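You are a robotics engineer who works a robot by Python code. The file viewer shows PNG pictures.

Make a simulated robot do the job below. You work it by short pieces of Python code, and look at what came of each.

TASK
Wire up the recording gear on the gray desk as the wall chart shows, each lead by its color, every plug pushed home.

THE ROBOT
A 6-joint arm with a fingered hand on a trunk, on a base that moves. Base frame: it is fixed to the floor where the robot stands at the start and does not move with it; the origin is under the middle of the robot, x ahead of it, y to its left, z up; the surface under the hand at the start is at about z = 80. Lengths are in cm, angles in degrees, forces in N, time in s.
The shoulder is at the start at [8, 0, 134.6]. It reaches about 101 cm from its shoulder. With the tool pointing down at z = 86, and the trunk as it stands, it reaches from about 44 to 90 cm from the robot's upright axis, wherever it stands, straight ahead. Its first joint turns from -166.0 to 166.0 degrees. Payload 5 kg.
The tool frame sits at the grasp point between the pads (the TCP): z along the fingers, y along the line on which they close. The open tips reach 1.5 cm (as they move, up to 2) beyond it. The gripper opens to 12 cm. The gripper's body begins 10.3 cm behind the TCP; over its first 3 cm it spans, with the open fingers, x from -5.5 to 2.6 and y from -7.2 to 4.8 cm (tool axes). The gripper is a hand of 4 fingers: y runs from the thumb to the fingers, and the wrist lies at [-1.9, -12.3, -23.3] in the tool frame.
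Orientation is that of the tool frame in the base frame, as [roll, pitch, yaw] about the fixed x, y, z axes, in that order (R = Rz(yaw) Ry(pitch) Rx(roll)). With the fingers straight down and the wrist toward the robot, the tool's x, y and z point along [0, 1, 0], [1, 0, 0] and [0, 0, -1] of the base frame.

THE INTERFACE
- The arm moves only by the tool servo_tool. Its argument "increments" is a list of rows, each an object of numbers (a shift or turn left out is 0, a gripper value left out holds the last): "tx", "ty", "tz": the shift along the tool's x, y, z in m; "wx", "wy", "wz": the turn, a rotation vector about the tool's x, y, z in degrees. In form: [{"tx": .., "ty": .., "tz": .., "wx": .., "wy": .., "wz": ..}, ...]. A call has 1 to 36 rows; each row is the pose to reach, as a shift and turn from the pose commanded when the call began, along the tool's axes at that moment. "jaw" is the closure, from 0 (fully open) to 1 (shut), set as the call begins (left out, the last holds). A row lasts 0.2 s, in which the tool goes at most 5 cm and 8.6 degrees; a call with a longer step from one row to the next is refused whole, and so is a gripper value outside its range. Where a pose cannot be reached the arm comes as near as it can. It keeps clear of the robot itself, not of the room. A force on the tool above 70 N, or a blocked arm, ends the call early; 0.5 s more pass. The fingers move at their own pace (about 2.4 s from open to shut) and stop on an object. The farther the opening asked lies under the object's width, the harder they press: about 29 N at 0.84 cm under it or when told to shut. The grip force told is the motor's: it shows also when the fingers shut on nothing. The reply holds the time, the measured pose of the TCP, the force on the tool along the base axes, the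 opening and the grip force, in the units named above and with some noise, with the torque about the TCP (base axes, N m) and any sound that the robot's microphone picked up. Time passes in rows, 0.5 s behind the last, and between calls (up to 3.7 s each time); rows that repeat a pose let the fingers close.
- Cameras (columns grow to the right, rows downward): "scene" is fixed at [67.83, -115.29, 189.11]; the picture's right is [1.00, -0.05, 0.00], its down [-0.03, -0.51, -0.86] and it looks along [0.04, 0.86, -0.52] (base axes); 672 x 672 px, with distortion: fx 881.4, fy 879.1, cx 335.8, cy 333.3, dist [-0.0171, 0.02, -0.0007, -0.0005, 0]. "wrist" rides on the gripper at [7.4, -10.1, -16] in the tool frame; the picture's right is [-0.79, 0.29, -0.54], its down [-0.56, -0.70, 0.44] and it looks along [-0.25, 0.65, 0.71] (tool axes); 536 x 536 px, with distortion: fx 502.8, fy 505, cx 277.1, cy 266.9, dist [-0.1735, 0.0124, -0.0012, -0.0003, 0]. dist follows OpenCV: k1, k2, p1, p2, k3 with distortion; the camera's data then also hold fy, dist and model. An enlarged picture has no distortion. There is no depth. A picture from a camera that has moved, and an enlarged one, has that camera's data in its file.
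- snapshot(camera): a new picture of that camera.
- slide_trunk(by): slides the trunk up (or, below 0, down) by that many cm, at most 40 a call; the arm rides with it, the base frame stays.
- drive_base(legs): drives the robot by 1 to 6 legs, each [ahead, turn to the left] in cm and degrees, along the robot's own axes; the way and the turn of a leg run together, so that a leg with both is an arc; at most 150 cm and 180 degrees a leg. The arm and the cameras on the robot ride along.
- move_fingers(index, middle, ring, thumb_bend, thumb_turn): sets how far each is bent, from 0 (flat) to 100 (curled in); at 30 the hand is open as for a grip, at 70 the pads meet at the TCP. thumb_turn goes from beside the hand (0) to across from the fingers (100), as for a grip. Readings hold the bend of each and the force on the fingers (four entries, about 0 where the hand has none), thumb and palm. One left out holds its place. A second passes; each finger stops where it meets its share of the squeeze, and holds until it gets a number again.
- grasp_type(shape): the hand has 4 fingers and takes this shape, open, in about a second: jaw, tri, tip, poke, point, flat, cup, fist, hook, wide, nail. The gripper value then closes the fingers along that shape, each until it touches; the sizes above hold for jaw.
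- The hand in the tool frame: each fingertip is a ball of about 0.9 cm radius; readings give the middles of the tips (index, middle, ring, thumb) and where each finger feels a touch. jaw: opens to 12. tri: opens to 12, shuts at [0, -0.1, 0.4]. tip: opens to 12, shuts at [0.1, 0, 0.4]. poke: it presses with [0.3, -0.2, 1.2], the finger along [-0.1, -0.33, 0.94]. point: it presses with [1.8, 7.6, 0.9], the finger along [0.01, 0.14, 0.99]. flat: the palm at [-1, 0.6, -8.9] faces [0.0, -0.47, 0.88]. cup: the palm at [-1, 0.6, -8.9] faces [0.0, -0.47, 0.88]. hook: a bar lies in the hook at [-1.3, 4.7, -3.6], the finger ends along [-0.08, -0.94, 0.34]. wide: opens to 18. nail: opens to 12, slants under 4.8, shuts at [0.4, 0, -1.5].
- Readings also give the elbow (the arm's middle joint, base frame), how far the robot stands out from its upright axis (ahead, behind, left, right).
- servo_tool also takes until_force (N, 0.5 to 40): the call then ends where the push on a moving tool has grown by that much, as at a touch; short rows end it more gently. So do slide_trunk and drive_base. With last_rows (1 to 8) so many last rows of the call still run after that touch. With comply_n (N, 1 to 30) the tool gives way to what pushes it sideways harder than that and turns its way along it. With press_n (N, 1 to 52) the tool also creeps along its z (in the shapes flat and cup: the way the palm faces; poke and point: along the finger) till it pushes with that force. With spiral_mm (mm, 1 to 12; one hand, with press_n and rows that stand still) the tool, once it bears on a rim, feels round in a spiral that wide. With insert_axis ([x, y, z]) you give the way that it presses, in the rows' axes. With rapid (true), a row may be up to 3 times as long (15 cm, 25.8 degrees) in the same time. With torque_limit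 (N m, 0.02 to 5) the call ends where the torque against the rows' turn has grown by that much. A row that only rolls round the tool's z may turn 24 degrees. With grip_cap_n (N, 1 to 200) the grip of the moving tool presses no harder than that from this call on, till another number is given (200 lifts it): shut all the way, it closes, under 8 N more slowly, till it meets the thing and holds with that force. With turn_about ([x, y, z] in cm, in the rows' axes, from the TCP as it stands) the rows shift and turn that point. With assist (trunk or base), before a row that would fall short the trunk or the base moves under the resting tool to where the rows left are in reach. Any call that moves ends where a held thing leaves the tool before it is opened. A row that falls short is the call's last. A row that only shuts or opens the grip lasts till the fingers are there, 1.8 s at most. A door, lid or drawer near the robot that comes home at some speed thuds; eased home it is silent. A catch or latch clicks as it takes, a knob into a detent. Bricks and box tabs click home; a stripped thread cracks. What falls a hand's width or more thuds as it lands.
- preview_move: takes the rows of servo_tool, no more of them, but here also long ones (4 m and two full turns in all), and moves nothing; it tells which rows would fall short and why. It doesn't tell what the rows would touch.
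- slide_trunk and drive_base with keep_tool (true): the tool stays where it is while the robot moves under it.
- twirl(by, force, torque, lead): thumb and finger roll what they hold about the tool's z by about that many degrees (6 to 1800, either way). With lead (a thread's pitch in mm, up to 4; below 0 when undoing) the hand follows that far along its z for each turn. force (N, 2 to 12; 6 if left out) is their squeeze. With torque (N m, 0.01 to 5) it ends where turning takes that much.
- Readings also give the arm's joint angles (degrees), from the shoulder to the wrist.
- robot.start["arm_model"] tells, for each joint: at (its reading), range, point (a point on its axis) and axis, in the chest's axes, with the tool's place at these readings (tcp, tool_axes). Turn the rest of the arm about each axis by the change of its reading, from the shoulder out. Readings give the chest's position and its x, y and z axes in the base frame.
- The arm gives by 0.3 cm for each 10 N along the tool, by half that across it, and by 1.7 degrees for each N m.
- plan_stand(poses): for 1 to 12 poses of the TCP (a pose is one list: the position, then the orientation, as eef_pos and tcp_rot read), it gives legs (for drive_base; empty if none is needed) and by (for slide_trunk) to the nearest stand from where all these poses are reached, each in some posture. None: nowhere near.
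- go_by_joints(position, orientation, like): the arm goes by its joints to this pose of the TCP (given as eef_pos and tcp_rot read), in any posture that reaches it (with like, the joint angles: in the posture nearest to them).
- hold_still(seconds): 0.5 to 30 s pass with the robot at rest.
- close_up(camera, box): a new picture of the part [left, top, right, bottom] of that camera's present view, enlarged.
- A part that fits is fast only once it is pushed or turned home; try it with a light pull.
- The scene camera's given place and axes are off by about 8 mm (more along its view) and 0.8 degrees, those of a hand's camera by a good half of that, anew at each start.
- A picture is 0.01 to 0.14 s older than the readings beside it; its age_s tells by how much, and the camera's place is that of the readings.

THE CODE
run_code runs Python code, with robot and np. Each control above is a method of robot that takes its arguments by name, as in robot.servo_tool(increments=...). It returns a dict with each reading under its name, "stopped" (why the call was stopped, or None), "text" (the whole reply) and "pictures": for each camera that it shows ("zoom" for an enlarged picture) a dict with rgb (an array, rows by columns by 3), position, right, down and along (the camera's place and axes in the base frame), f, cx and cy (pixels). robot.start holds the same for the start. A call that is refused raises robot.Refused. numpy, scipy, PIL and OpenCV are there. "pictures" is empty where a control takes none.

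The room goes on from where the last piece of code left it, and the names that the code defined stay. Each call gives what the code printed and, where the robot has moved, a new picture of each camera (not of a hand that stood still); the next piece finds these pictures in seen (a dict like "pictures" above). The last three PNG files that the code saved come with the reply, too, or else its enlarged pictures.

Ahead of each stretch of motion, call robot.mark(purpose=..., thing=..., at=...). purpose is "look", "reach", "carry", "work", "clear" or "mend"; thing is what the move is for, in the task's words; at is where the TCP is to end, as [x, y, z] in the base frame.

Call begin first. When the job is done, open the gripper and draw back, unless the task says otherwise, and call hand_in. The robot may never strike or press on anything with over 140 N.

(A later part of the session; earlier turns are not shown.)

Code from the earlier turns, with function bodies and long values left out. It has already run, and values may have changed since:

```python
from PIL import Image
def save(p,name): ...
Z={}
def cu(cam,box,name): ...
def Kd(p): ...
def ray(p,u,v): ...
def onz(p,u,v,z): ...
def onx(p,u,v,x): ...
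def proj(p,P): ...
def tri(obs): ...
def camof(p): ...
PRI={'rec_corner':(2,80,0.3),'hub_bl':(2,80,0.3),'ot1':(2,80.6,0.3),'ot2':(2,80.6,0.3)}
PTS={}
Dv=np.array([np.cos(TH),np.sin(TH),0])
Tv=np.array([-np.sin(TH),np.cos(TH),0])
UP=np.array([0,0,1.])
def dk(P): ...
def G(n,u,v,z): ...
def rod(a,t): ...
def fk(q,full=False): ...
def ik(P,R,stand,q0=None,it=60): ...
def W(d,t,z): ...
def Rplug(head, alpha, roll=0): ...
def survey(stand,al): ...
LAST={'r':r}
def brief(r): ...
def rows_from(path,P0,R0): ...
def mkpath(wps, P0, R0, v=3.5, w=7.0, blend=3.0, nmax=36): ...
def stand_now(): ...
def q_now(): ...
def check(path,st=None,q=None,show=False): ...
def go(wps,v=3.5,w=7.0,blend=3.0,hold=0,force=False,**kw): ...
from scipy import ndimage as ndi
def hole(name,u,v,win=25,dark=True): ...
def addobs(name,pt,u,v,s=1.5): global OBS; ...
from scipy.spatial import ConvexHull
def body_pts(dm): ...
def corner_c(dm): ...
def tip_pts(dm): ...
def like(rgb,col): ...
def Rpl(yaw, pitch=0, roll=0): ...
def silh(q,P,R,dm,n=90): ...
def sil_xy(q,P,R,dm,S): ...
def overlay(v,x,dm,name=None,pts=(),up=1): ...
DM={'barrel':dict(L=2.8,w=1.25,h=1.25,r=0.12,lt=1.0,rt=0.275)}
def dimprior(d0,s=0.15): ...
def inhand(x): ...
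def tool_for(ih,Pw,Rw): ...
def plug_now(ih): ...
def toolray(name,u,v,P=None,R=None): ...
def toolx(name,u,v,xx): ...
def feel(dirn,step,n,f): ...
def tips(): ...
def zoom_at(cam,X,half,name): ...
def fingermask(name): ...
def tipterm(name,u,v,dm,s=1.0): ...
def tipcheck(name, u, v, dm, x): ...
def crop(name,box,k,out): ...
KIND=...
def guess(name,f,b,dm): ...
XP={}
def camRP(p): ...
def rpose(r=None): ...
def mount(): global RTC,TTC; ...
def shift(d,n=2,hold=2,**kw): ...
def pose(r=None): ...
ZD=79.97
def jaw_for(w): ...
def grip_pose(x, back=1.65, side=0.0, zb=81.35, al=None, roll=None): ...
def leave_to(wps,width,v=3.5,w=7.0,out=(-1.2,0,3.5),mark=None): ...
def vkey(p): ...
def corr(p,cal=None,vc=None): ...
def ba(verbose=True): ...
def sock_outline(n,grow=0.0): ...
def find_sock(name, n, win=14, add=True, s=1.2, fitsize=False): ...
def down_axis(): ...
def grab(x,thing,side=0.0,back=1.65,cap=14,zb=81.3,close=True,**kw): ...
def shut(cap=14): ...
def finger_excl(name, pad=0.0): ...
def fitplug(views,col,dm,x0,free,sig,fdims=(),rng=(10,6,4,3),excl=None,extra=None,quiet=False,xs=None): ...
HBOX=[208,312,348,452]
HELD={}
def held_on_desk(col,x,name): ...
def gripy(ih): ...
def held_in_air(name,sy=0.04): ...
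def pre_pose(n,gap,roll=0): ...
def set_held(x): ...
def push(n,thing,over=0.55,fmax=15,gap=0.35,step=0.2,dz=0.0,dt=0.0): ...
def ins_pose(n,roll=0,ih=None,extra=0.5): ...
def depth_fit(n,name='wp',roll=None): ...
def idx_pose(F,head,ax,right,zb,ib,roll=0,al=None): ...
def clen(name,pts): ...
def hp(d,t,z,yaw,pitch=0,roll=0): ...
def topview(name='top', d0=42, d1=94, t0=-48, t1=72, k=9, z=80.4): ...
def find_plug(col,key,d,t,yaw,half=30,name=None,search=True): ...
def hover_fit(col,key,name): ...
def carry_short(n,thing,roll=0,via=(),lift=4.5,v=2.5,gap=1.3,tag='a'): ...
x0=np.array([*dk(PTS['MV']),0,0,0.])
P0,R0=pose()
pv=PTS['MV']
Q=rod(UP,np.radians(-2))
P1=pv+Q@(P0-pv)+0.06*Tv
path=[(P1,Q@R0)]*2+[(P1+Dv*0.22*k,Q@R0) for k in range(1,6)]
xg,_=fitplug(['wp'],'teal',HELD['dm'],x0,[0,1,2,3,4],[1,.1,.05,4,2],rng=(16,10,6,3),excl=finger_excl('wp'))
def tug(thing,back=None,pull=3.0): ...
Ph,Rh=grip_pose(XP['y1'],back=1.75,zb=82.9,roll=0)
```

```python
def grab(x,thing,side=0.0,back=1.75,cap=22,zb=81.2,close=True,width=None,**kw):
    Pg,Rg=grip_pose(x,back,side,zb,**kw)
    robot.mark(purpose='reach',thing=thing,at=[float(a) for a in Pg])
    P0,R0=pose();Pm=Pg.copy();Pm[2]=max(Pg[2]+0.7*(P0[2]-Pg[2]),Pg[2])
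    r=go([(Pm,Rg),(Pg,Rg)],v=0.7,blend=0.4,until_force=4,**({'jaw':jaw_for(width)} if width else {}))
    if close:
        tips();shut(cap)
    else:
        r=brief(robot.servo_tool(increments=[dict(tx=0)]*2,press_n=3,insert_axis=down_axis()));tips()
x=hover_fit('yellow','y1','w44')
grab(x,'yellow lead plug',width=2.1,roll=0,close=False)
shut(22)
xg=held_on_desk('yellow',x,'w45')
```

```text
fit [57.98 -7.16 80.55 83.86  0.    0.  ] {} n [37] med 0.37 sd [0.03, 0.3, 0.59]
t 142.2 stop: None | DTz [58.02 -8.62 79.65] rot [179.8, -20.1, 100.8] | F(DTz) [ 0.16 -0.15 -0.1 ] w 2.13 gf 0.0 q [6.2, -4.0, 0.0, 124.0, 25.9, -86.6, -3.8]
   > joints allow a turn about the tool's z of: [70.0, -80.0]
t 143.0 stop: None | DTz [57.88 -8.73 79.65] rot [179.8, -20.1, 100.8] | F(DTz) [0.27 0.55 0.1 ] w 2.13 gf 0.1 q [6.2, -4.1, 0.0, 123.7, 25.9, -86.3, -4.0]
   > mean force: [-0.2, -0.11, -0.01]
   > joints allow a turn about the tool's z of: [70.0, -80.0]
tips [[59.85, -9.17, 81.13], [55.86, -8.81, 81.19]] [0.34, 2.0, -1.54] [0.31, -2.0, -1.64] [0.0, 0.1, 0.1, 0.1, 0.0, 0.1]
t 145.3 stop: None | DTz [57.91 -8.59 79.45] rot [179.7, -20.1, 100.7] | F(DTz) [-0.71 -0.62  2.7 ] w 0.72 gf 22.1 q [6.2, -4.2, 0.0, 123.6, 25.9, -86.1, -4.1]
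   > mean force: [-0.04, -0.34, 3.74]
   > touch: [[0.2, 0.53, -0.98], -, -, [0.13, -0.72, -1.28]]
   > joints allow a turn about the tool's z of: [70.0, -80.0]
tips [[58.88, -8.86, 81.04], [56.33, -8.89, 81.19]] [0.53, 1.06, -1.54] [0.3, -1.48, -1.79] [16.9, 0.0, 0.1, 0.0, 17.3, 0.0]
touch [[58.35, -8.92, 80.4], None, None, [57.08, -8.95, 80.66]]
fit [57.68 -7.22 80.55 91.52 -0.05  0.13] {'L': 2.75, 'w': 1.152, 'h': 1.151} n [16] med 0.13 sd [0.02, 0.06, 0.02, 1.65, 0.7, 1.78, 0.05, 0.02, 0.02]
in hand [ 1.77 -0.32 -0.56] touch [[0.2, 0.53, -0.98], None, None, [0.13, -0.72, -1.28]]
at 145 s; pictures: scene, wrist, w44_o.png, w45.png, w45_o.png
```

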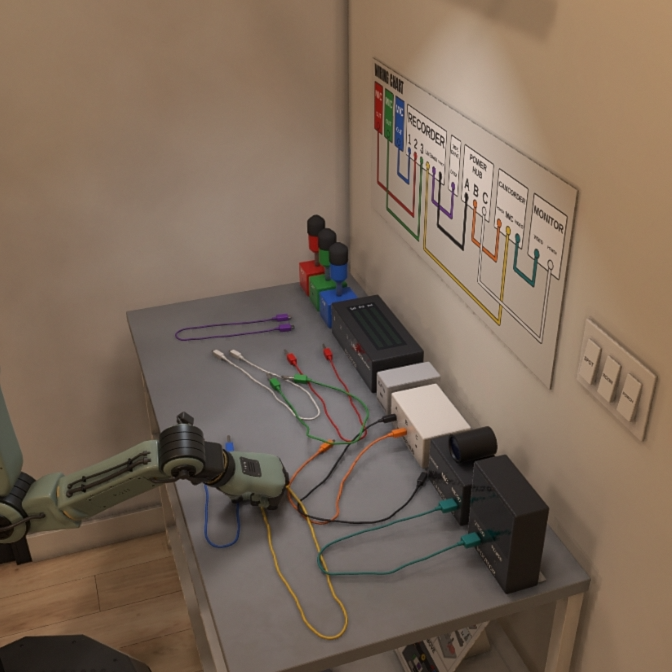

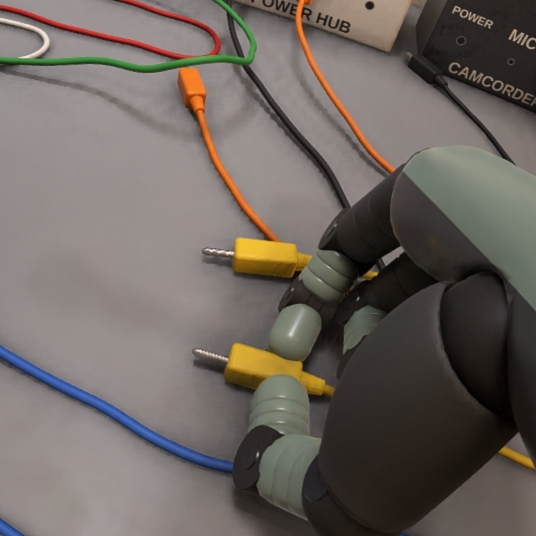

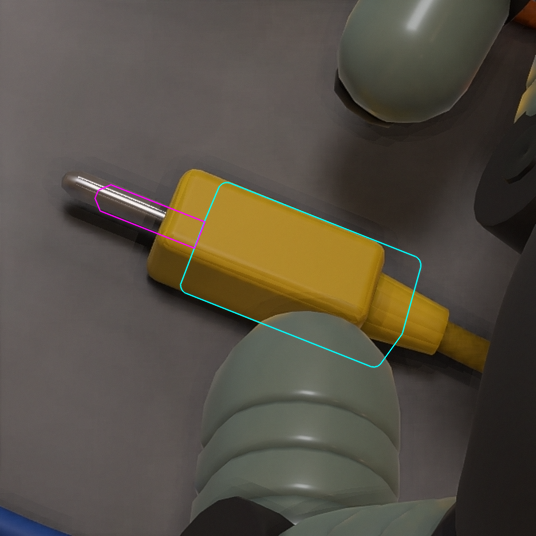

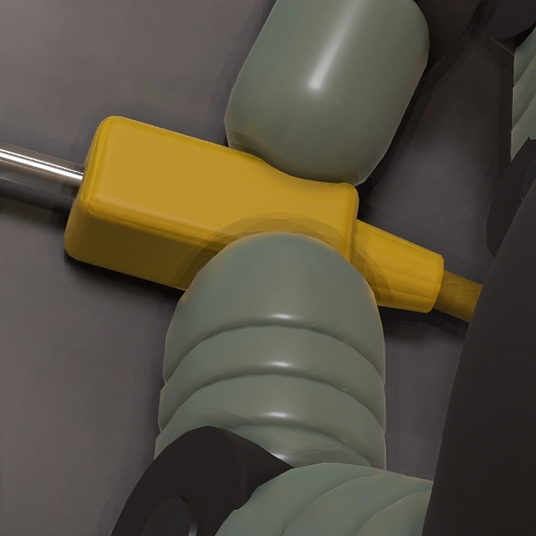

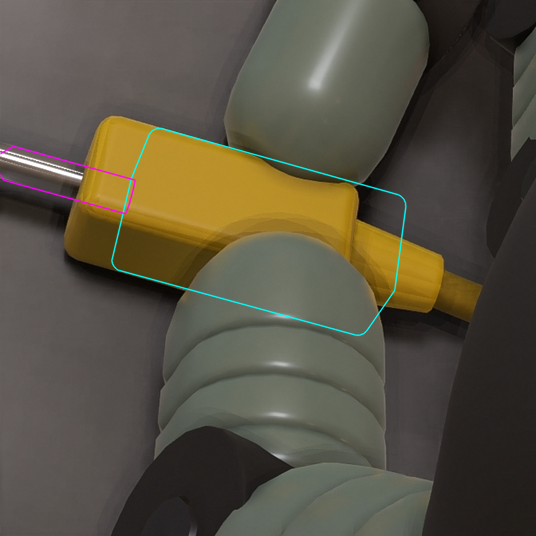

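```python
def coarse(name,col,dm,x0,excl=None,ra=1.0,rl=0.6,ry=12):
    q=corr(Z[name]);L=ndi.gaussian_filter(like(Z[name]['rgb'],col),1.5);best=(-9,None);C,_=corner_c(dict(dm,r=0.03));R0=Rpl(*x0[3:]);c0=W(*x0[:3])+R0@[-1.4,0,0]
    for dy in np.arange(-ry,ry+.1,3):
        R=Rpl(x0[3]+dy,x0[4],x0[5]);uv0=proj(q,c0+(C+[1.4,0,0])@R.T);H=uv0[ConvexHull(uv0).vertices];J=(proj(q,c0+R0.T[:2]*0.1)-proj(q,c0))/0.1
        E=np.roll(H,1,0)-H;N=np.c_[-E[:,1],E[:,0]];N/=np.linalg.norm(N,axis=1)[:,None];N*=np.sign(((H-uv0.mean(0))*N).sum(1))[:,None]
        ts=(0.15,0.38,0.62,0.85);pp=np.vstack([H+E*a for a in ts]);nn=np.vstack([N]*len(ts))*0.08*np.linalg.norm(J[0])
        for a in np.arange(-ra,ra+.01,.08):
            for l in np.arange(-rl,rl+.01,.08):
                p=pp+a*J[0]+l*J[1];m=lambda z_:ndi.map_coordinates(L,z_[:,::-1].T,order=1,mode='nearest');d=np.clip(m(p-nn)-m(p+nn),-0.3,0.8)
                if excl:
                    for b in excl[name]:d[(p[:,0]>b[0])&(p[:,0]<b[2])&(p[:,1]>b[1])&(p[:,1]<b[3])]=0.15
                if d.mean()>best[0]:best=(d.mean(),np.r_[dk(c0+R0@[a,l,0]+R@[1.4,0,0]),x0[3]+dy,x0[4],x0[5]])
    return best[1]
def hbox(col):return {'jack':[150,285,345,480],'mini':[180,300,350,470]}.get(KIND[col],[198,305,350,457])
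def hover_fit(col,key,name):
    x=XP[key];dm=DM[KIND[col]];zoom_at('wrist',W(*x[:3])-Rpl(x[3])@[1.0,0,0],85,name);ex=finger_excl(name)
    y,_=fitplug([name],col,dm,coarse(name,col,dm,x,ex),[0,1,3],[.3,.3,2],rng=(10,6,3),excl=ex);overlay(name,y,dm);print('moved by',y-x)
    assert np.linalg.norm(y[:2]-x[:2])<0.8 and abs(y[3]-x[3])<8,'plug moved'
    XP[key]=y;return y
def held_on_desk(col,x,name):
    dm0=DM[KIND[col]];cu('wrist',hbox(col),name);x=np.array(x,float);x[2]=ZD+dm0['h']/2;x[4:]=0
    ex=finger_excl(name);x1=coarse(name,col,dm0,x,ex)
    xg,dm=fitplug([name],col,dm0,x1,[0,1,2,3,4,5],[.5,.5,.02,5,0.7,2],fdims=('L','w','h'),rng=(10,6,4,3),excl=ex,extra=lambda y,d:[(d['L']-dm0['L'])/.05,(d['w']-dm0['w'])/.02,(d['h']-dm0['h'])/.02])
    overlay(name,xg,dm);HELD.update(col=col,dm=dm,ih=inhand(xg),pic=name,ih0=inhand(xg));print('in hand',HELD['ih'][0],'touch',LAST['r'].get('touch'))
    return xg
def held_in_air(name,sy=0.04):
    col,dm=HELD['col'],HELD['dm'];cu('wrist',hbox(col),name);x0=plug_now(HELD['ih']);y0=gripy(HELD['ih0']);ex=finger_excl(name)
    xg,_=fitplug([name],col,dm,x0,[0,1,2,3,4,5],[.5,.5,.15,5,1.5,1.5],rng=(16,10,6,3),excl=ex,extra=lambda y,d:[(gripy(inhand(y))-y0)/sy])
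    print('expected',x0);overlay(name,xg,dm);HELD['ih']=inhand(xg);HELD['air']=name
    a,b=Z[HELD['pic']]['rgb'],Z[name]['rgb'];Image.fromarray(np.hstack([a,b,np.array(Image.open(name+'_o.png'))])).save(name+'_o.png')
    return xg
def link(pt,wname,xw,sname,xs):
    # the same lying plug fitted in both cameras: its middle is one more common point
    for nm,xx,sg in((wname,xw,1.5),(sname,xs,1.0)):
        uv=proj(corr(Z[nm]),W(*xx[:3])+Rpl(*xx[3:])@[-1.37,0,0])[0];addobs(nm,pt,uv[0],uv[1],sg)
    PRI[pt]=(2,ZD+0.575,0.05)
xs,_=fitplug(['s_y1'],'yellow',DM['mini'],[58,-7.16,80.545,83,0,0],[0,1,3],[.5,.5,5],rng=(6,3))
xw,_=fitplug(['w44'],'yellow',DM['mini'],xs+[0.05,0.5,0,0,0,0],[0,1,3],[.5,.5,5],rng=(12,6,3),excl={'w44':[[200,310,400,536]]});link('py1','w44',xw,'s_y1',xs)
for pt,col,wn,sn,x0 in(('pt2','teal','w42','s_t2',XP['t2']),('pt1','teal','w36','s5',XP['t1']),('pp1','purple','w38','s5',XP['p1']),('pk1','black','w25','s10',XP['k1'])):
    x0=x0.copy();x0[2]=ZD+.575
    a,_=fitplug([wn],col,DM[KIND[col]],x0,[0,1,3],[.5,.5,5],rng=(14,8,4,3));b,_=fitplug([sn],col,DM[KIND[col]],x0,[0,1,3],[.5,.5,5],rng=(8,4,3));link(pt,wn,a,sn,b)
ba()
for n in ['py1','pt1','pt2','pp1','pk1','CM','MP','C','DATA','MR','MG','MB']:print(n,dk(PTS[n]))
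xg=held_on_desk('yellow',xw,'w45')
```

```text
fit [58.   -7.16 80.55 83.04  0.    0.  ] {} n [78] med 0.28 sd [0.01, 0.02, 0.47]
fit [58.03 -6.68 80.55 83.79  0.    0.  ] {} n [57] med 0.31 sd [0.01, 0.01, 0.43]
fit [ 73.04 -37.33  80.55   3.73   0.     0.  ] {} n [65] med 0.38 sd [0.01, 0.01, 0.38]
fit [ 73.01 -37.24  80.55   4.28   0.     0.  ] {} n [78] med 0.35 sd [0.01, 0.01, 0.42]
fit [ 69.51  37.68  80.55 114.42   0.     0.  ] {} n [77] med 0.58 sd [0.01, 0.01, 0.31]
fit [ 69.43  37.37  80.55 114.26   0.     0.  ] {} n [81] med 0.37 sd [0.03, 0.03, 1.19]
fit [81.43 50.96 80.55 -8.32  0.    0.  ] {} n [79] med 0.14 sd [0.01, 0.01, 0.49]
fit [81.38 50.86 80.55 -7.31  0.    0.  ] {} n [79] med 0.01 sd [0.02, 0.04, 1.33]
fit [ 74.54 -13.31  80.55  58.63   0.     0.  ] {} n [59] med 0.17 sd [0.01, 0.01, 0.56]
fit [ 74.47 -13.52  80.55  58.38   0.     0.  ] {} n [63] med 0.22 sd [0.02, 0.02, 0.6]
cal {'scene': array([-0.39, -0.81,  0.24,  0.72, -0.84, -0.33]), 'wrist': array([ 0.01,  0.01, -0.13,  0.15, -0.47, -0.12])} rms 0.32 viewcorr rms [0.02 0.02 0.02 0.02 0.02 0.01]
py1 [57.85 -8.11 80.5 ]
pt1 [70.03 36.4  80.55]
pt2 [ 71.6  -37.27  80.61]
pp1 [80.05 51.16 80.55]
pk1 [ 73.76 -14.49  80.52]
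CM [ 89.23 -21.99  83.43]
MP [ 89.24 -41.52  83.43]
C [89.24 -9.45 83.43]
DATA [89.23 20.96 83.43]
MR [89.23 63.48 83.43]
MG [89.23 54.99 83.43]
MB [89.22 46.48 83.43]
fit [57.58 -6.75 80.55 91.17 -0.12  1.54] {'L': 2.75, 'w': 1.174, 'h': 1.164} n [42] med 0.32 sd [0.02, 0.01, 0.02, 0.94, 0.66, 1.79, 0.05, 0.01, 0.02]
in hand [ 2.2  -0.46 -0.41] touch [[0.2, 0.53, -0.98], None, None, [0.13, -0.72, -1.28]]
at 145 s; pictures: w45.png, w45_o.png
```

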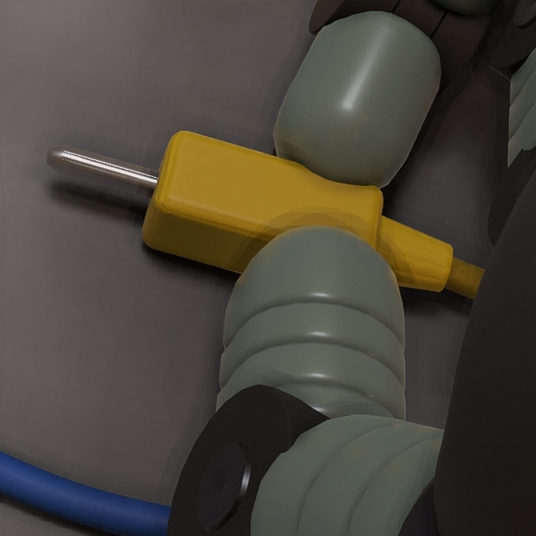

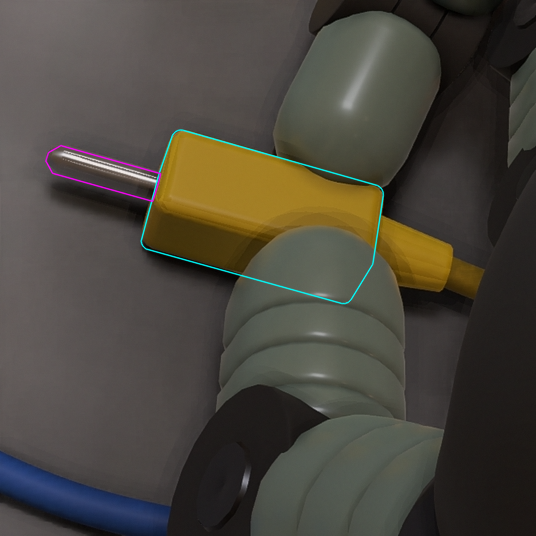

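```python
xg=carry_short('CM','yellow lead plug to camcorder MIC',roll=-16,via=[hp(74,-21,90,25,0,-10)],lift=7,v=3)
```

```text
t 149.6 stop: None | DTz [ 84.8  -22.52  82.12] rot [161.2, -21.1, 16.2] | F(DTz) [ 0.7  -0.11 -1.1 ] w 0.7 gf 22.5 q [-17.9, 36.8, 0.0, 60.5, -56.8, -83.6, 102.4]
   > touch: [[0.26, 0.48, -1.09], -, -, [0.07, -0.68, -1.23]]
   > joints allow a turn about the tool's z of: [50.0, -220.0]
tips [[84.55, -23.08, 83.94], [84.57, -20.59, 83.32]] [0.53, 1.06, -1.54] [0.3, -1.48, -1.79] [16.7, 0.1, 0.0, 0.0, 16.7, 0.0]
touch [[84.52, -22.67, 83.27], None, None, [84.44, -21.53, 82.98]]
fit [ 86.73 -22.12  83.09  -2.18  -0.85 -17.32] {} n [45] med 0.53 sd [0.01, 0.07, 0.06, 1.27, 1.1, 1.24]
expected [ 86.68 -22.02  83.09   0.1   -0.21 -15.86]
socket [ 89.23 -21.99  83.43]
at 150 s; pictures: scene, wrist, air_CMa_o.png, sc_CMa.png, sc_CMa_o.png
```

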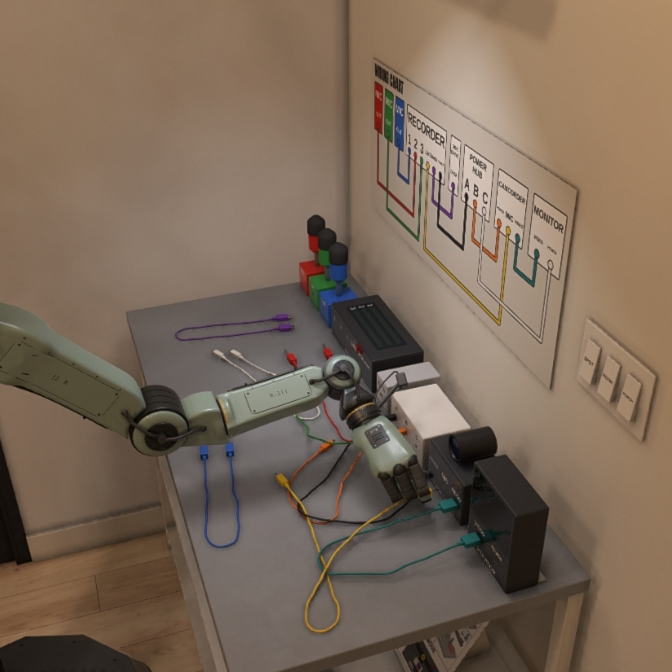

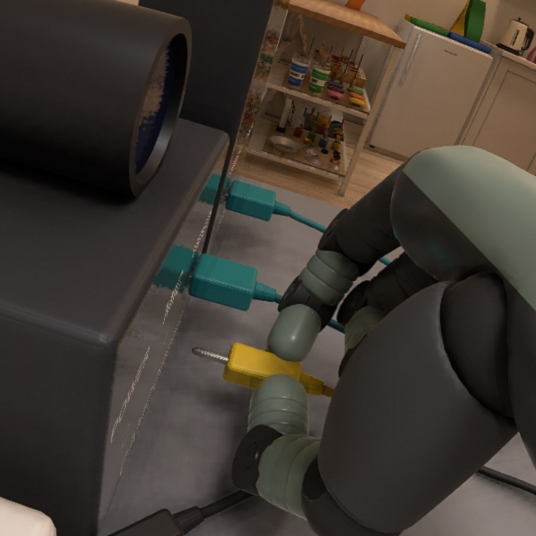

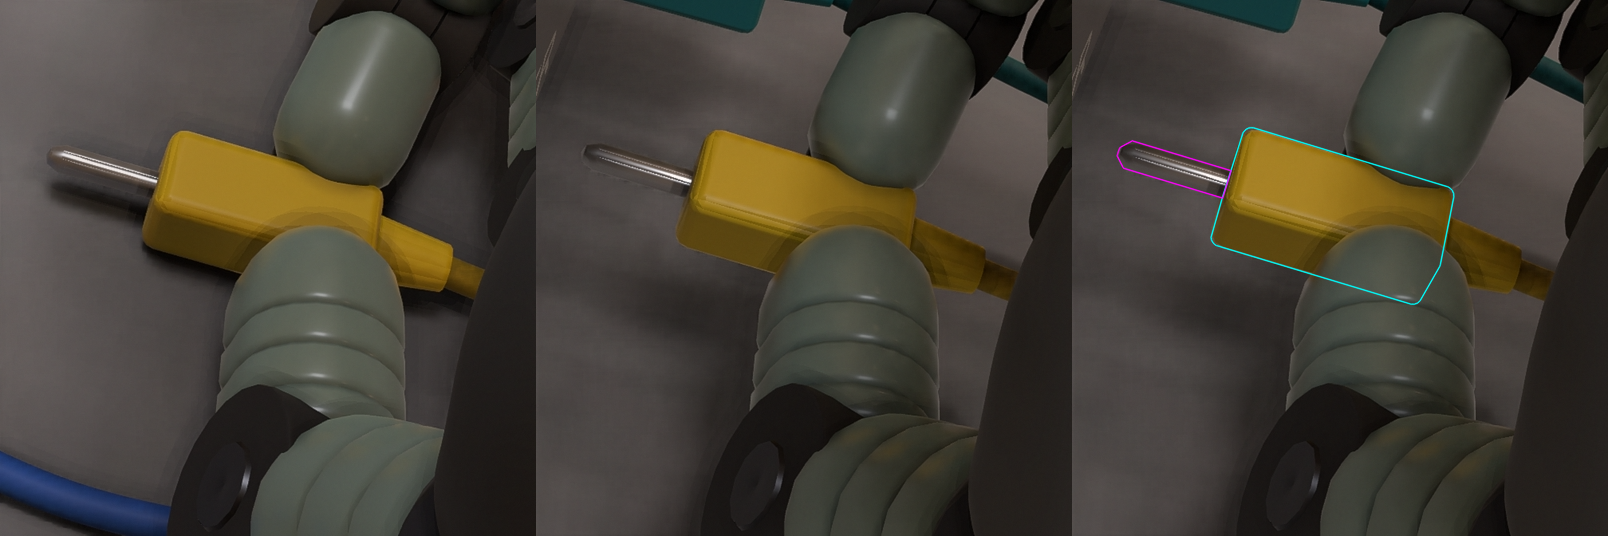

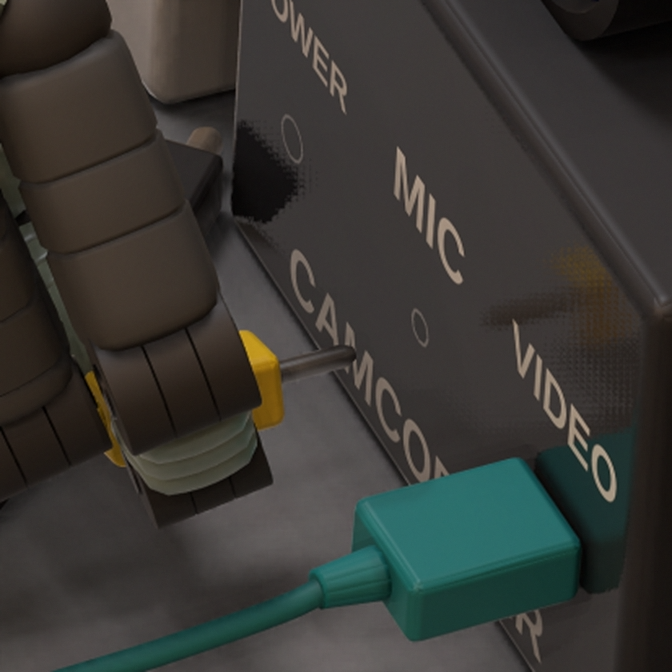

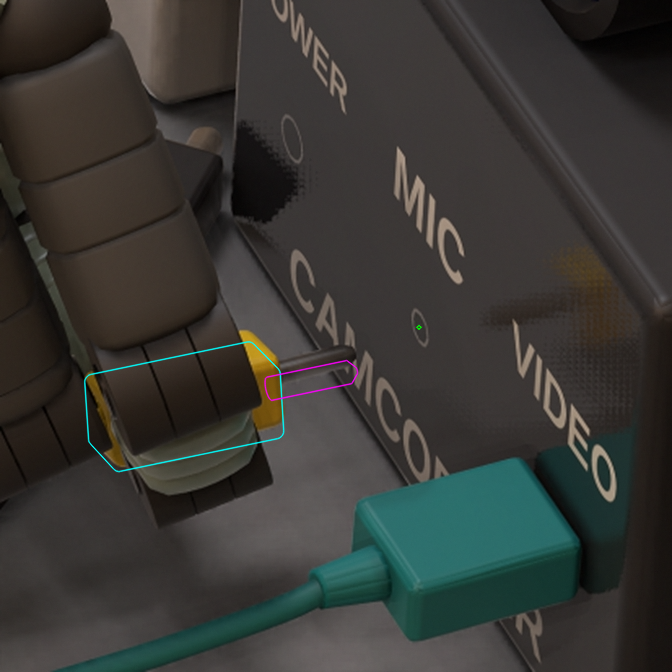

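```python
cu('wrist',[140,160,310,330],'w46')
for n in('CV','MV'):
    x0=np.array([*dk(PTS[n]),0,0,0.]);print(n,x0[:3])
    a,_=fitplug(['w46'],'teal',DM['hdmi'],x0,[0,1,3],[.5,.5,3],rng=(12,6,3))
    if n=='CV':
        b,_=fitplug(['sc_CMa'],'teal',DM['hdmi'],x0,[0,2,3,4,5],[.5,.5,3,3,3],rng=(12,6,3))
        c,_=fitplug(['w46','sc_CMa'],'teal',DM['hdmi'],x0,[0,1,2,3,4,5],[.5,.5,.5,3,3,3],rng=(12,6,3));overlay('w46',c,DM['hdmi'])
X,e=tri([(corr(Z['air_CMa']),597-536,155.5),(corr(Z['sc_CMa']),346,356.5)]);print('pin end',dk(X),e)
X2,e=tri([(corr(Z['air_CMa']),692-536,184),(corr(Z['sc_CMa']),280,371.5)]);print('pin root',dk(X2),e)
x2,_=fitplug(['air_CMa','sc_CMa'],'yellow',HELD['dm'],xg,[0,1,2,3,4,5],[.5,.5,.5,5,3,2],rng=(16,10,6,3),excl={**finger_excl('air_CMa'),'sc_CMa':[[0,0,238,672]]},xs=xg+[0,.1,.15,0,1,0])
print(dk(rpose()[0]),dk(pose()[0]))
```

```text
CV [ 89.24 -26.6   83.43]
fit [ 89.15 -26.56  83.43   1.25   0.     0.  ] {} n [73] med 0.4 sd [0.01, 0.01, 0.49]
fit [ 89.21 -26.6   83.44   0.73   0.59   2.22] {} n [79] med 0.34 sd [0.01, 0.01, 0.87, 0.96, 0.88]
fit [ 89.15 -26.56  83.4    1.3   -0.18   2.85] {} n [81, 60] med 0.2 sd [0.01, 0.01, 0.01, 0.32, 0.32, 0.42]
MV [ 89.23 -35.53  83.43]
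fit [ 89.12 -35.39  83.43   1.61   0.     0.  ] {} n [81] med 0.52 sd [0.01, 0.02, 0.67]
pin end [ 87.98 -22.03  83.24] [0.05, 0.05]
pin root [ 86.82 -22.01  83.26] [0.12, 0.12]
fit [ 86.76 -21.99  83.21  -0.07   0.62 -19.32] {} n [41, 19] med 0.55 sd [0.01, 0.02, 0.01, 1.12, 1.03, 1.18]
[ 84.8  -22.52  82.12] [ 84.71 -22.57  82.07]
at 150 s; pictures: w46.png, w46_o.png
```

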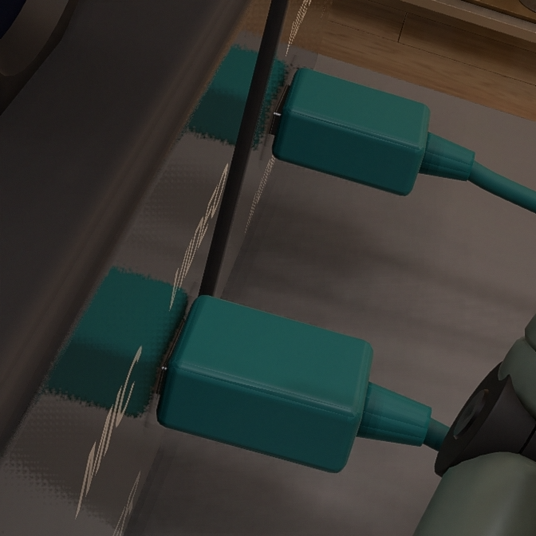

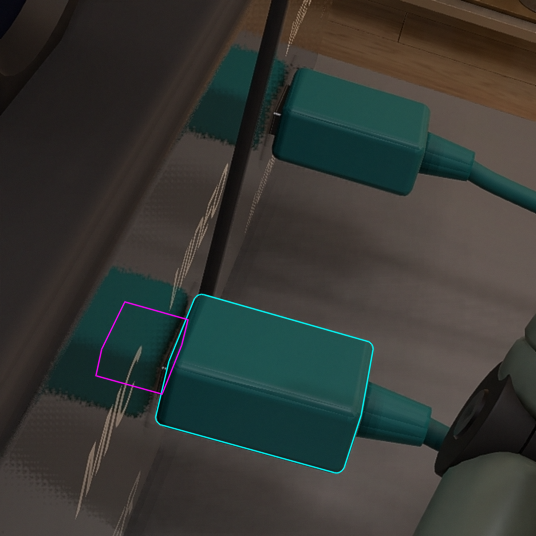

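```python
set_held([86.76,-22.02,83.23,-0.3,0.7,-17])
r=push('CM','push yellow plug into camcorder MIC',over=0.85,fmax=18)
```

```text
t 153.3 stop: None | DTz [ 87.59 -22.68  82.39] rot [160.9, -20.6, 16.3] | F(DTz) [-11.53  -0.49   0.4 ] w 0.71 gf 22.4 q [-17.8, 43.6, 0.0, 48.1, -57.7, -81.0, 106.7]
   > touch: [[0.31, 0.51, -1.12], -, -, [0.09, -0.69, -1.12]]
   > joints allow a turn about the tool's z of: [20.0, -190.0]
tips [[87.38, -23.22, 84.24], [87.55, -20.68, 83.63]] [0.53, 1.06, -1.54] [0.44, -1.54, -1.78] [19.1, 0.0, 0.1, 0.1, 17.3, 0.0]
touch [[87.39, -22.83, 83.63], None, None, [87.33, -21.7, 83.18]]
plug if rigid [ 89.59 -22.16  83.51  -0.42   0.22 -17.2 ] socket [ 89.23 -21.99  83.43]
at 153 s; pictures: scene, wrist, wp.png
```

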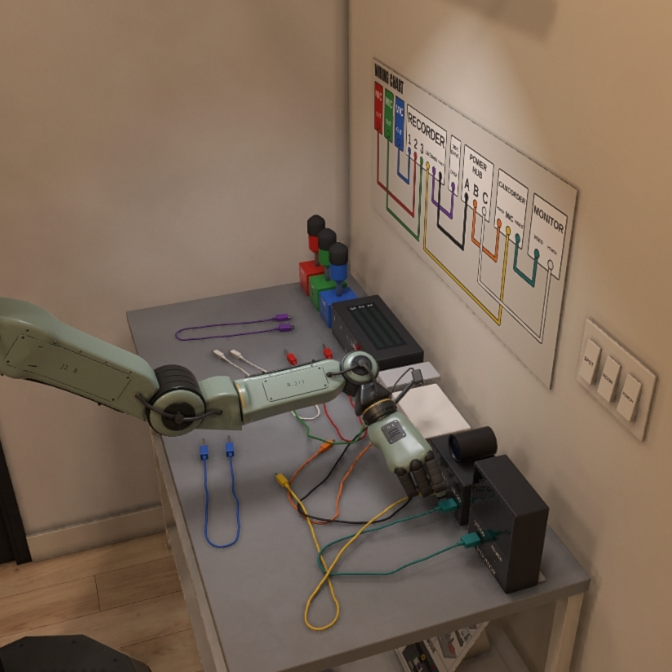

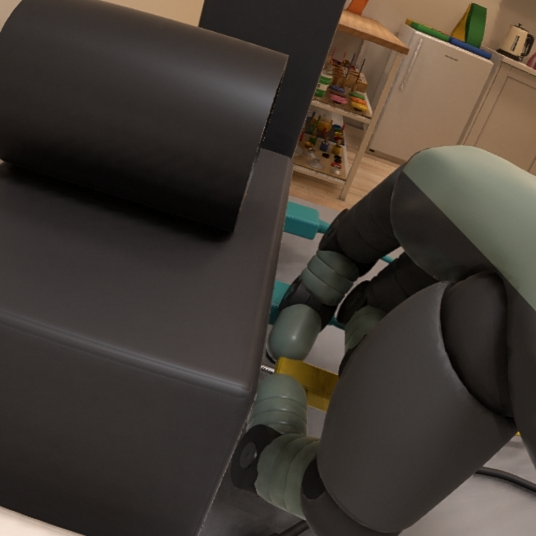

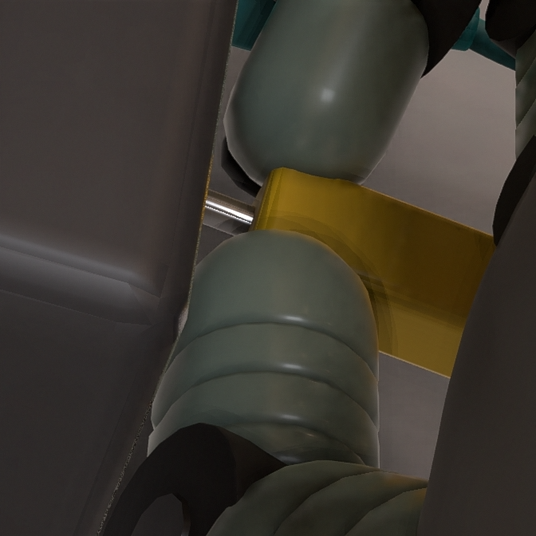

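```python
zoom_at('scene',PTS['CM']-1.2*Dv,28,'s37');overlay('s37',None,None,pts=[PTS['CM']])
cu('wrist',[225,325,325,425],'wp3');overlay('wp3',None,None,pts=[PTS['CM'],PTS['CM']-0.7*Dv,PTS['CM']-1.4*Dv])
print(LAST['r']['wrist_torque'])
```

```text
[0.07, -0.11, 0.04]
at 153 s; pictures: s37_o.png, wp3.png, wp3_o.png
```

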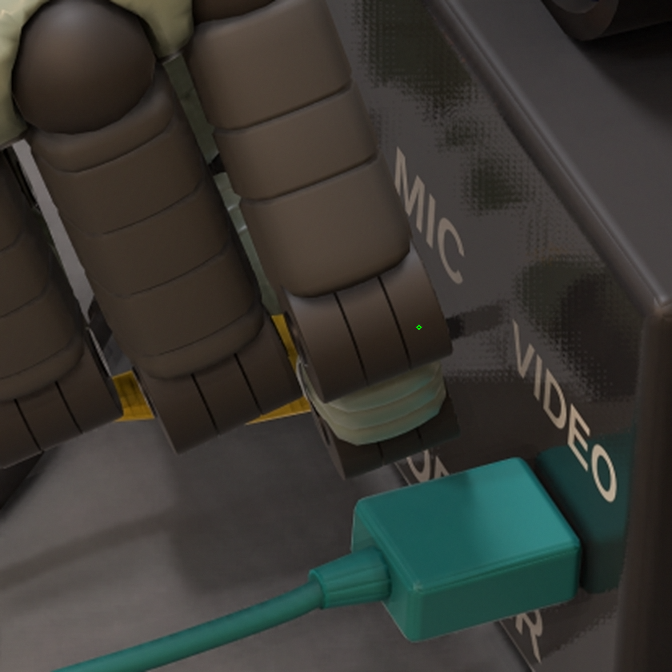

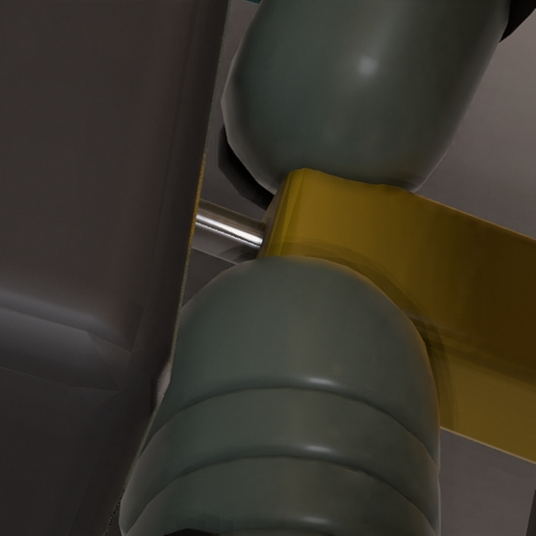

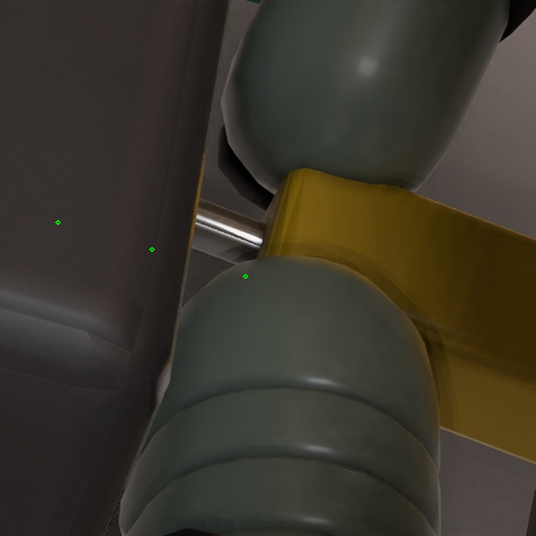

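```python
robot.mark(purpose='mend',thing='aim the yellow plug again',at=[float(a) for a in pose()[0]-1.2*Dv])
r=shift(-1.8*Dv+0.2*Tv-0.08*UP,4,2);tips()
cu('wrist',[180,300,350,470],'w47');zoom_at('scene',PTS['CM']-1.2*Dv,28,'s38');cu('wrist',[180,190,350,360],'w48')
a,_=fitplug(['w48'],'teal',DM['hdmi'],[89.17,-26.6,83.43,1,0,2.5],[0,1],[.5,.5],rng=(12,6,3),excl={'w48':[[300,280,536,536]]})
overlay('w47',None,None,pts=[PTS['CM'],PTS['CM']-0.7*Dv,PTS['CM']-1.4*Dv,PTS['CM']-2.8*Dv],up=2);overlay('s38',None,None,pts=[PTS['CM']])
```

```text
t 154.6 stop: None | DTz [ 86.22 -22.28  82.36] rot [160.8, -20.5, 16.4] | F(DTz) [ 1.17  0.06 -0.1 ] w 0.67 gf 21.6 q [-18.1, 40.3, 0.0, 54.4, -57.3, -82.7, 104.2]
   > mean force: [-0.03, -0.15, 0.22]
   > touch: [[0.45, 0.48, -1.39], -, -, [0.3, -0.6, -1.28]]
   > joints allow a turn about the tool's z of: [30.0, -210.0]
tips [[86.0, -22.78, 84.18], [86.23, -20.33, 83.52]] [0.53, 1.06, -1.54] [0.5, -1.48, -1.69] [16.5, 0.1, 0.0, 0.1, 16.7, 0.0]
touch [[86.05, -22.28, 83.84], None, None, [86.07, -21.3, 83.36]]
fit [ 89.02 -26.62  83.43   1.     0.     2.5 ] {} n [69] med 0.25 sd [0.01, 0.01]
at 155 s; pictures: scene, wrist, w48.png, w47_o.png, s38_o.png
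```

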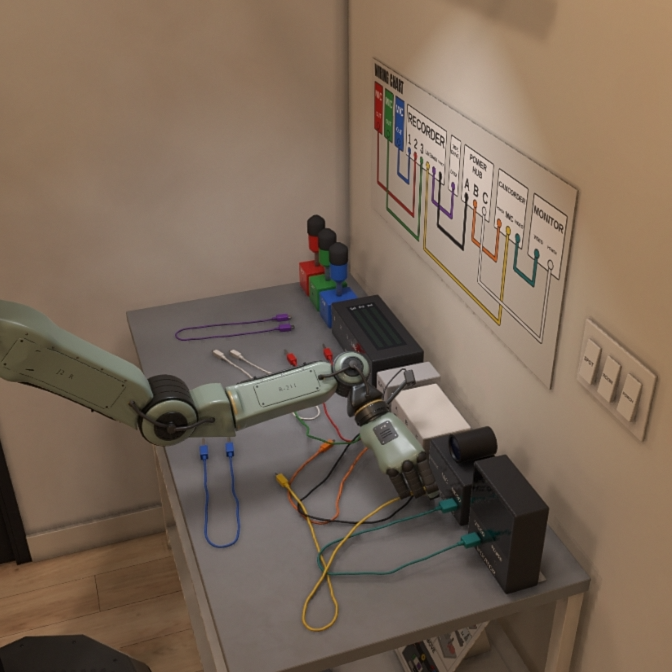

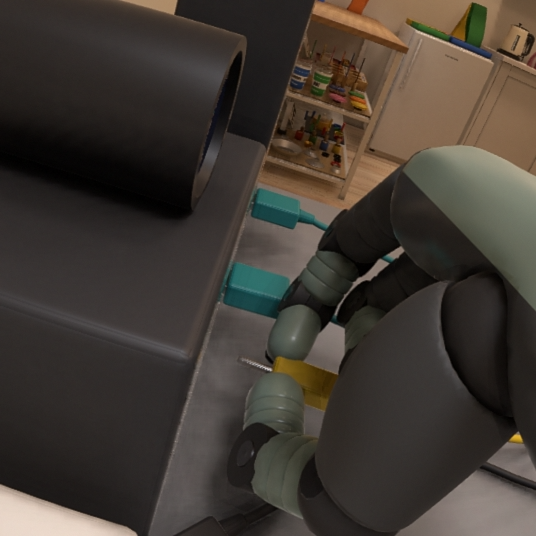

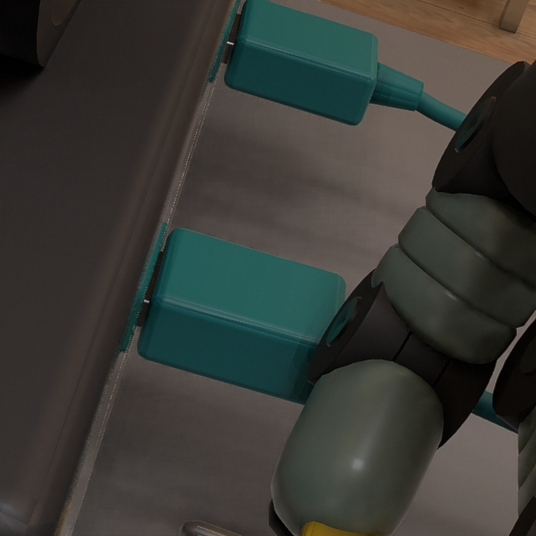

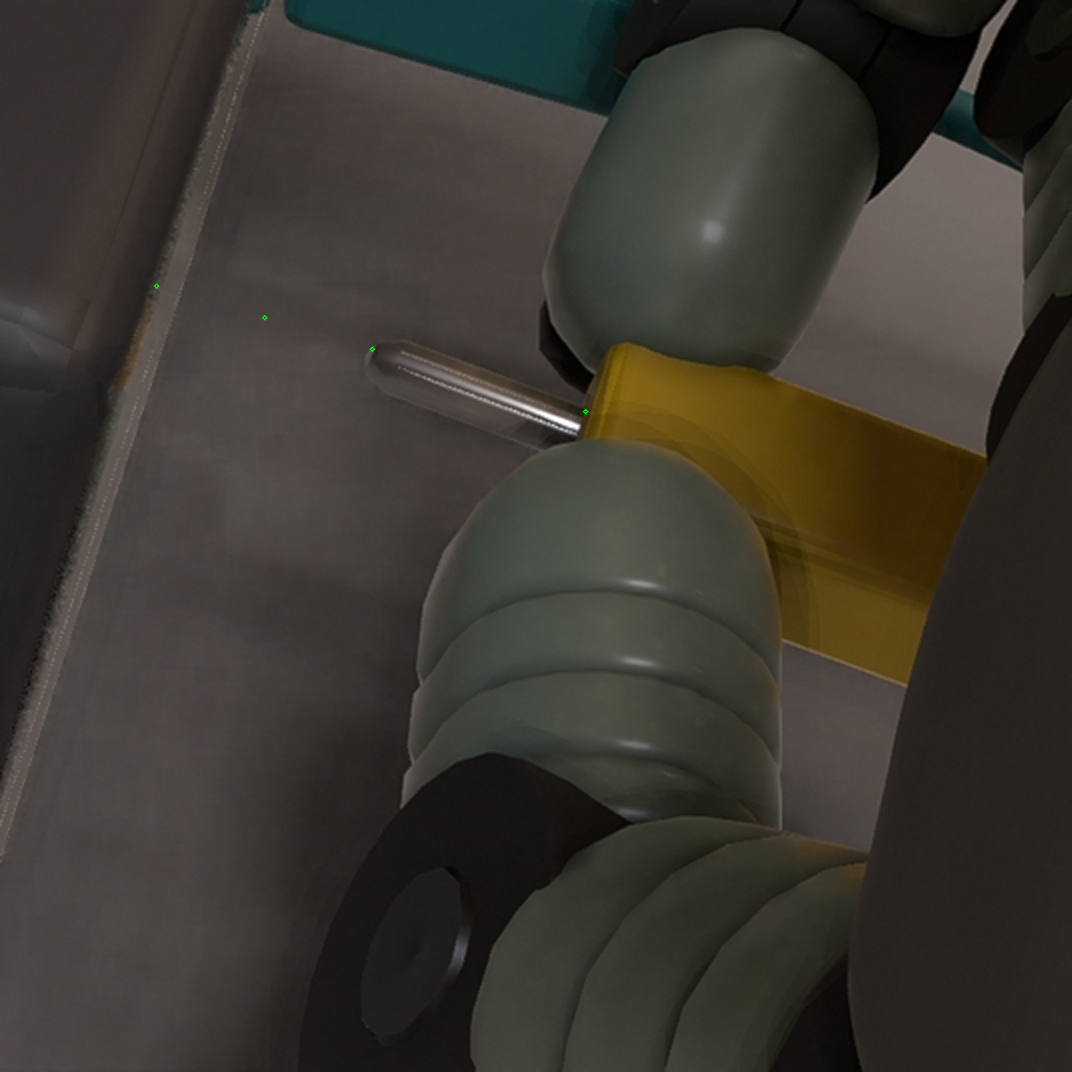

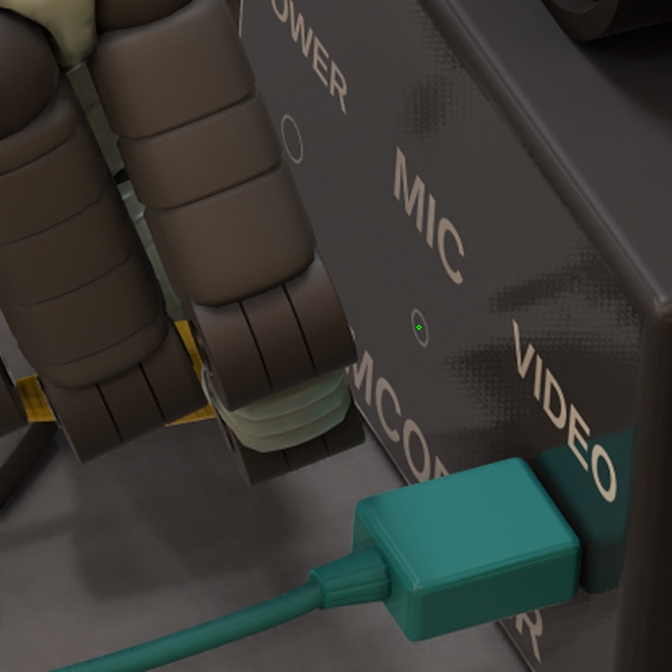

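```python
def axisterm(name,u,v,s=1.0):
    q=corr(Z[name])
    def f(y,d):
        a,b=proj(q,W(*y[:3])+np.array([[1.,0,0],[-4,0,0]])@Rpl(*y[3:]).T);e=(b-a)/np.linalg.norm(b-a);w=np.array([u,v])-a;return [(e[0]*w[1]-e[1]*w[0])/s]
    return f
T1=tipterm('w47',196.5,183.5,HELD['dm'],0.7);T2=axisterm('w47',287.5,216,1.0);T3=axisterm('s38',35,401,1.0)
x0=np.array([86.45,-21.95,83.4,0,3,-10])
xg,_=fitplug(['w47','s38'],'yellow',HELD['dm'],x0,[0,1,2,3,4,5],[.5,.5,.5,5,6,10],rng=(16,10,6,3),excl={'w47':[[0,0,385,536],[488,0,536,536],[455,260,536,536]],'s38':[[0,0,174,400],[190,0,672,400],[0,400,168,672],[208,400,672,672]]},extra=lambda y,d:T1(y,d)+T2(y,d)+T3(y,d))
overlay('w47',xg,HELD['dm']);overlay('s38',xg,HELD['dm'],pts=[W(*xg[:3])+Rpl(*xg[3:])@[-3.3,0,0]]);print('pin end',dk(W(*xg[:3])+Rpl(*xg[3:])@[1.3,0,0]))
```

```text
fit [ 86.46 -21.76  83.43  -4.69   0.94 -21.45] {} n [26, 11] med 0.15 sd [0.01, 0.01, 0.01, 0.38, 0.35, 1.29]
pin end [ 87.75 -21.87  83.45]
at 155 s; pictures: w47_o.png, s38_o.png
```

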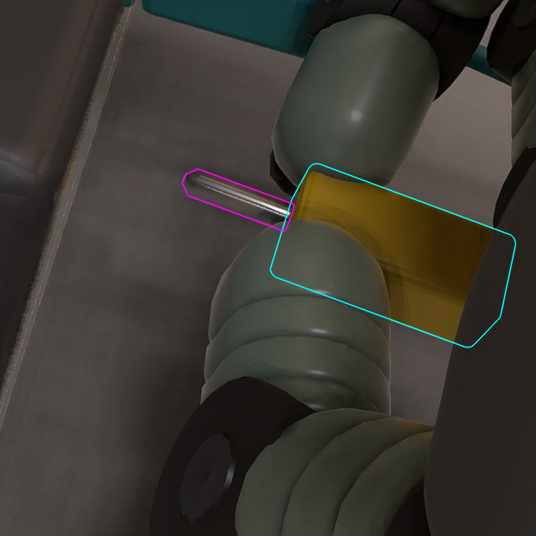

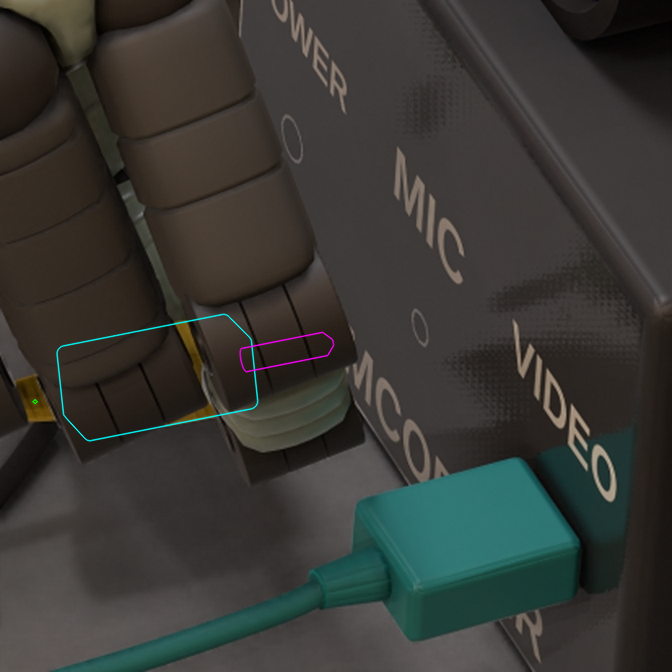

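```python
xg2=xg+[0.14,0.02,0,0,0,0];set_held(xg2)
def feed(n,thing,upto,fmax=3.5,gap=0.45,step=0.2,dz=0.0,dt=0.0):
    # line up, then go in till the plug's front is 'upto' from the face, stopping at a light touch
    dm=HELD['dm'];roll=0 if 'tw' in dm else plug_now(HELD['ih'])[5]
    P1,R1=tool_for(HELD['ih'],PTS[n]-(dm['lt']+gap)*Dv+dz*UP+dt*Tv,Rpl(0,0,roll));dist=dm['lt']+gap-upto;k=int(np.ceil(dist/step))
    robot.mark(purpose='work',thing=thing,at=[float(a) for a in P1+dist*Dv])
    P0,R0=pose();path=mkpath([(P1,R1)],P0,R0,v=0.5,w=3)+[(P1+Dv*dist*(i+1)/k,R1) for i in range(k)]
    worst,mdq,q=check(path);assert worst<0.3,worst
    r=brief(robot.servo_tool(increments=rows_from(path,P0,R0),until_force=fmax));x=plug_now(HELD['ih']);print('plug if rigid',x,'socket',dk(PTS[n]),'gap %.2f'%(dk(PTS[n])[0]-x[0]))
    return r,dk(PTS[n])[0]-x[0]
r,g=feed('CM','feed yellow plug into camcorder MIC',0.45,dz=-0.03);tips()
cu('wrist',[180,300,350,470],'wp')
```

```text
t 157.3 stop: stopped in row 11: the force on the tool changed by as much as was asked; the commanded pose now lies on the row's line, as far along as the tool got | DTz [ 88.05 -22.54  82.33] rot [161.4, -19.6, 21.3] | F(DTz) [1.55 0.99 0.  ] w 0.67 gf 22.0 q [-17.1, 41.0, 0.0, 53.5, -56.0, -78.1, 100.3]
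   > touch: [[0.41, 0.4, -1.25], -, -, [0.25, -0.64, -1.35]]
   > joints allow a turn about the tool's z of: [30.0, -190.0]
   > stopped in row 11: the force on the tool changed by as much as was asked; the commanded pose now lies on the row's line, as far along as the tool got
plug if rigid [ 88.37 -21.96  83.41   0.46   0.01 -21.08] socket [ 89.23 -21.99  83.43] gap 0.86
tips [[87.88, -23.05, 84.16], [87.88, -20.59, 83.52]] [0.53, 1.06, -1.54] [0.5, -1.48, -1.69] [16.5, 0.1, 0.1, 0.0, 17.5, 0.0]
touch [[87.89, -22.52, 83.66], None, None, [87.74, -21.51, 83.38]]
at 157 s; pictures: scene, wrist, wp.png
```

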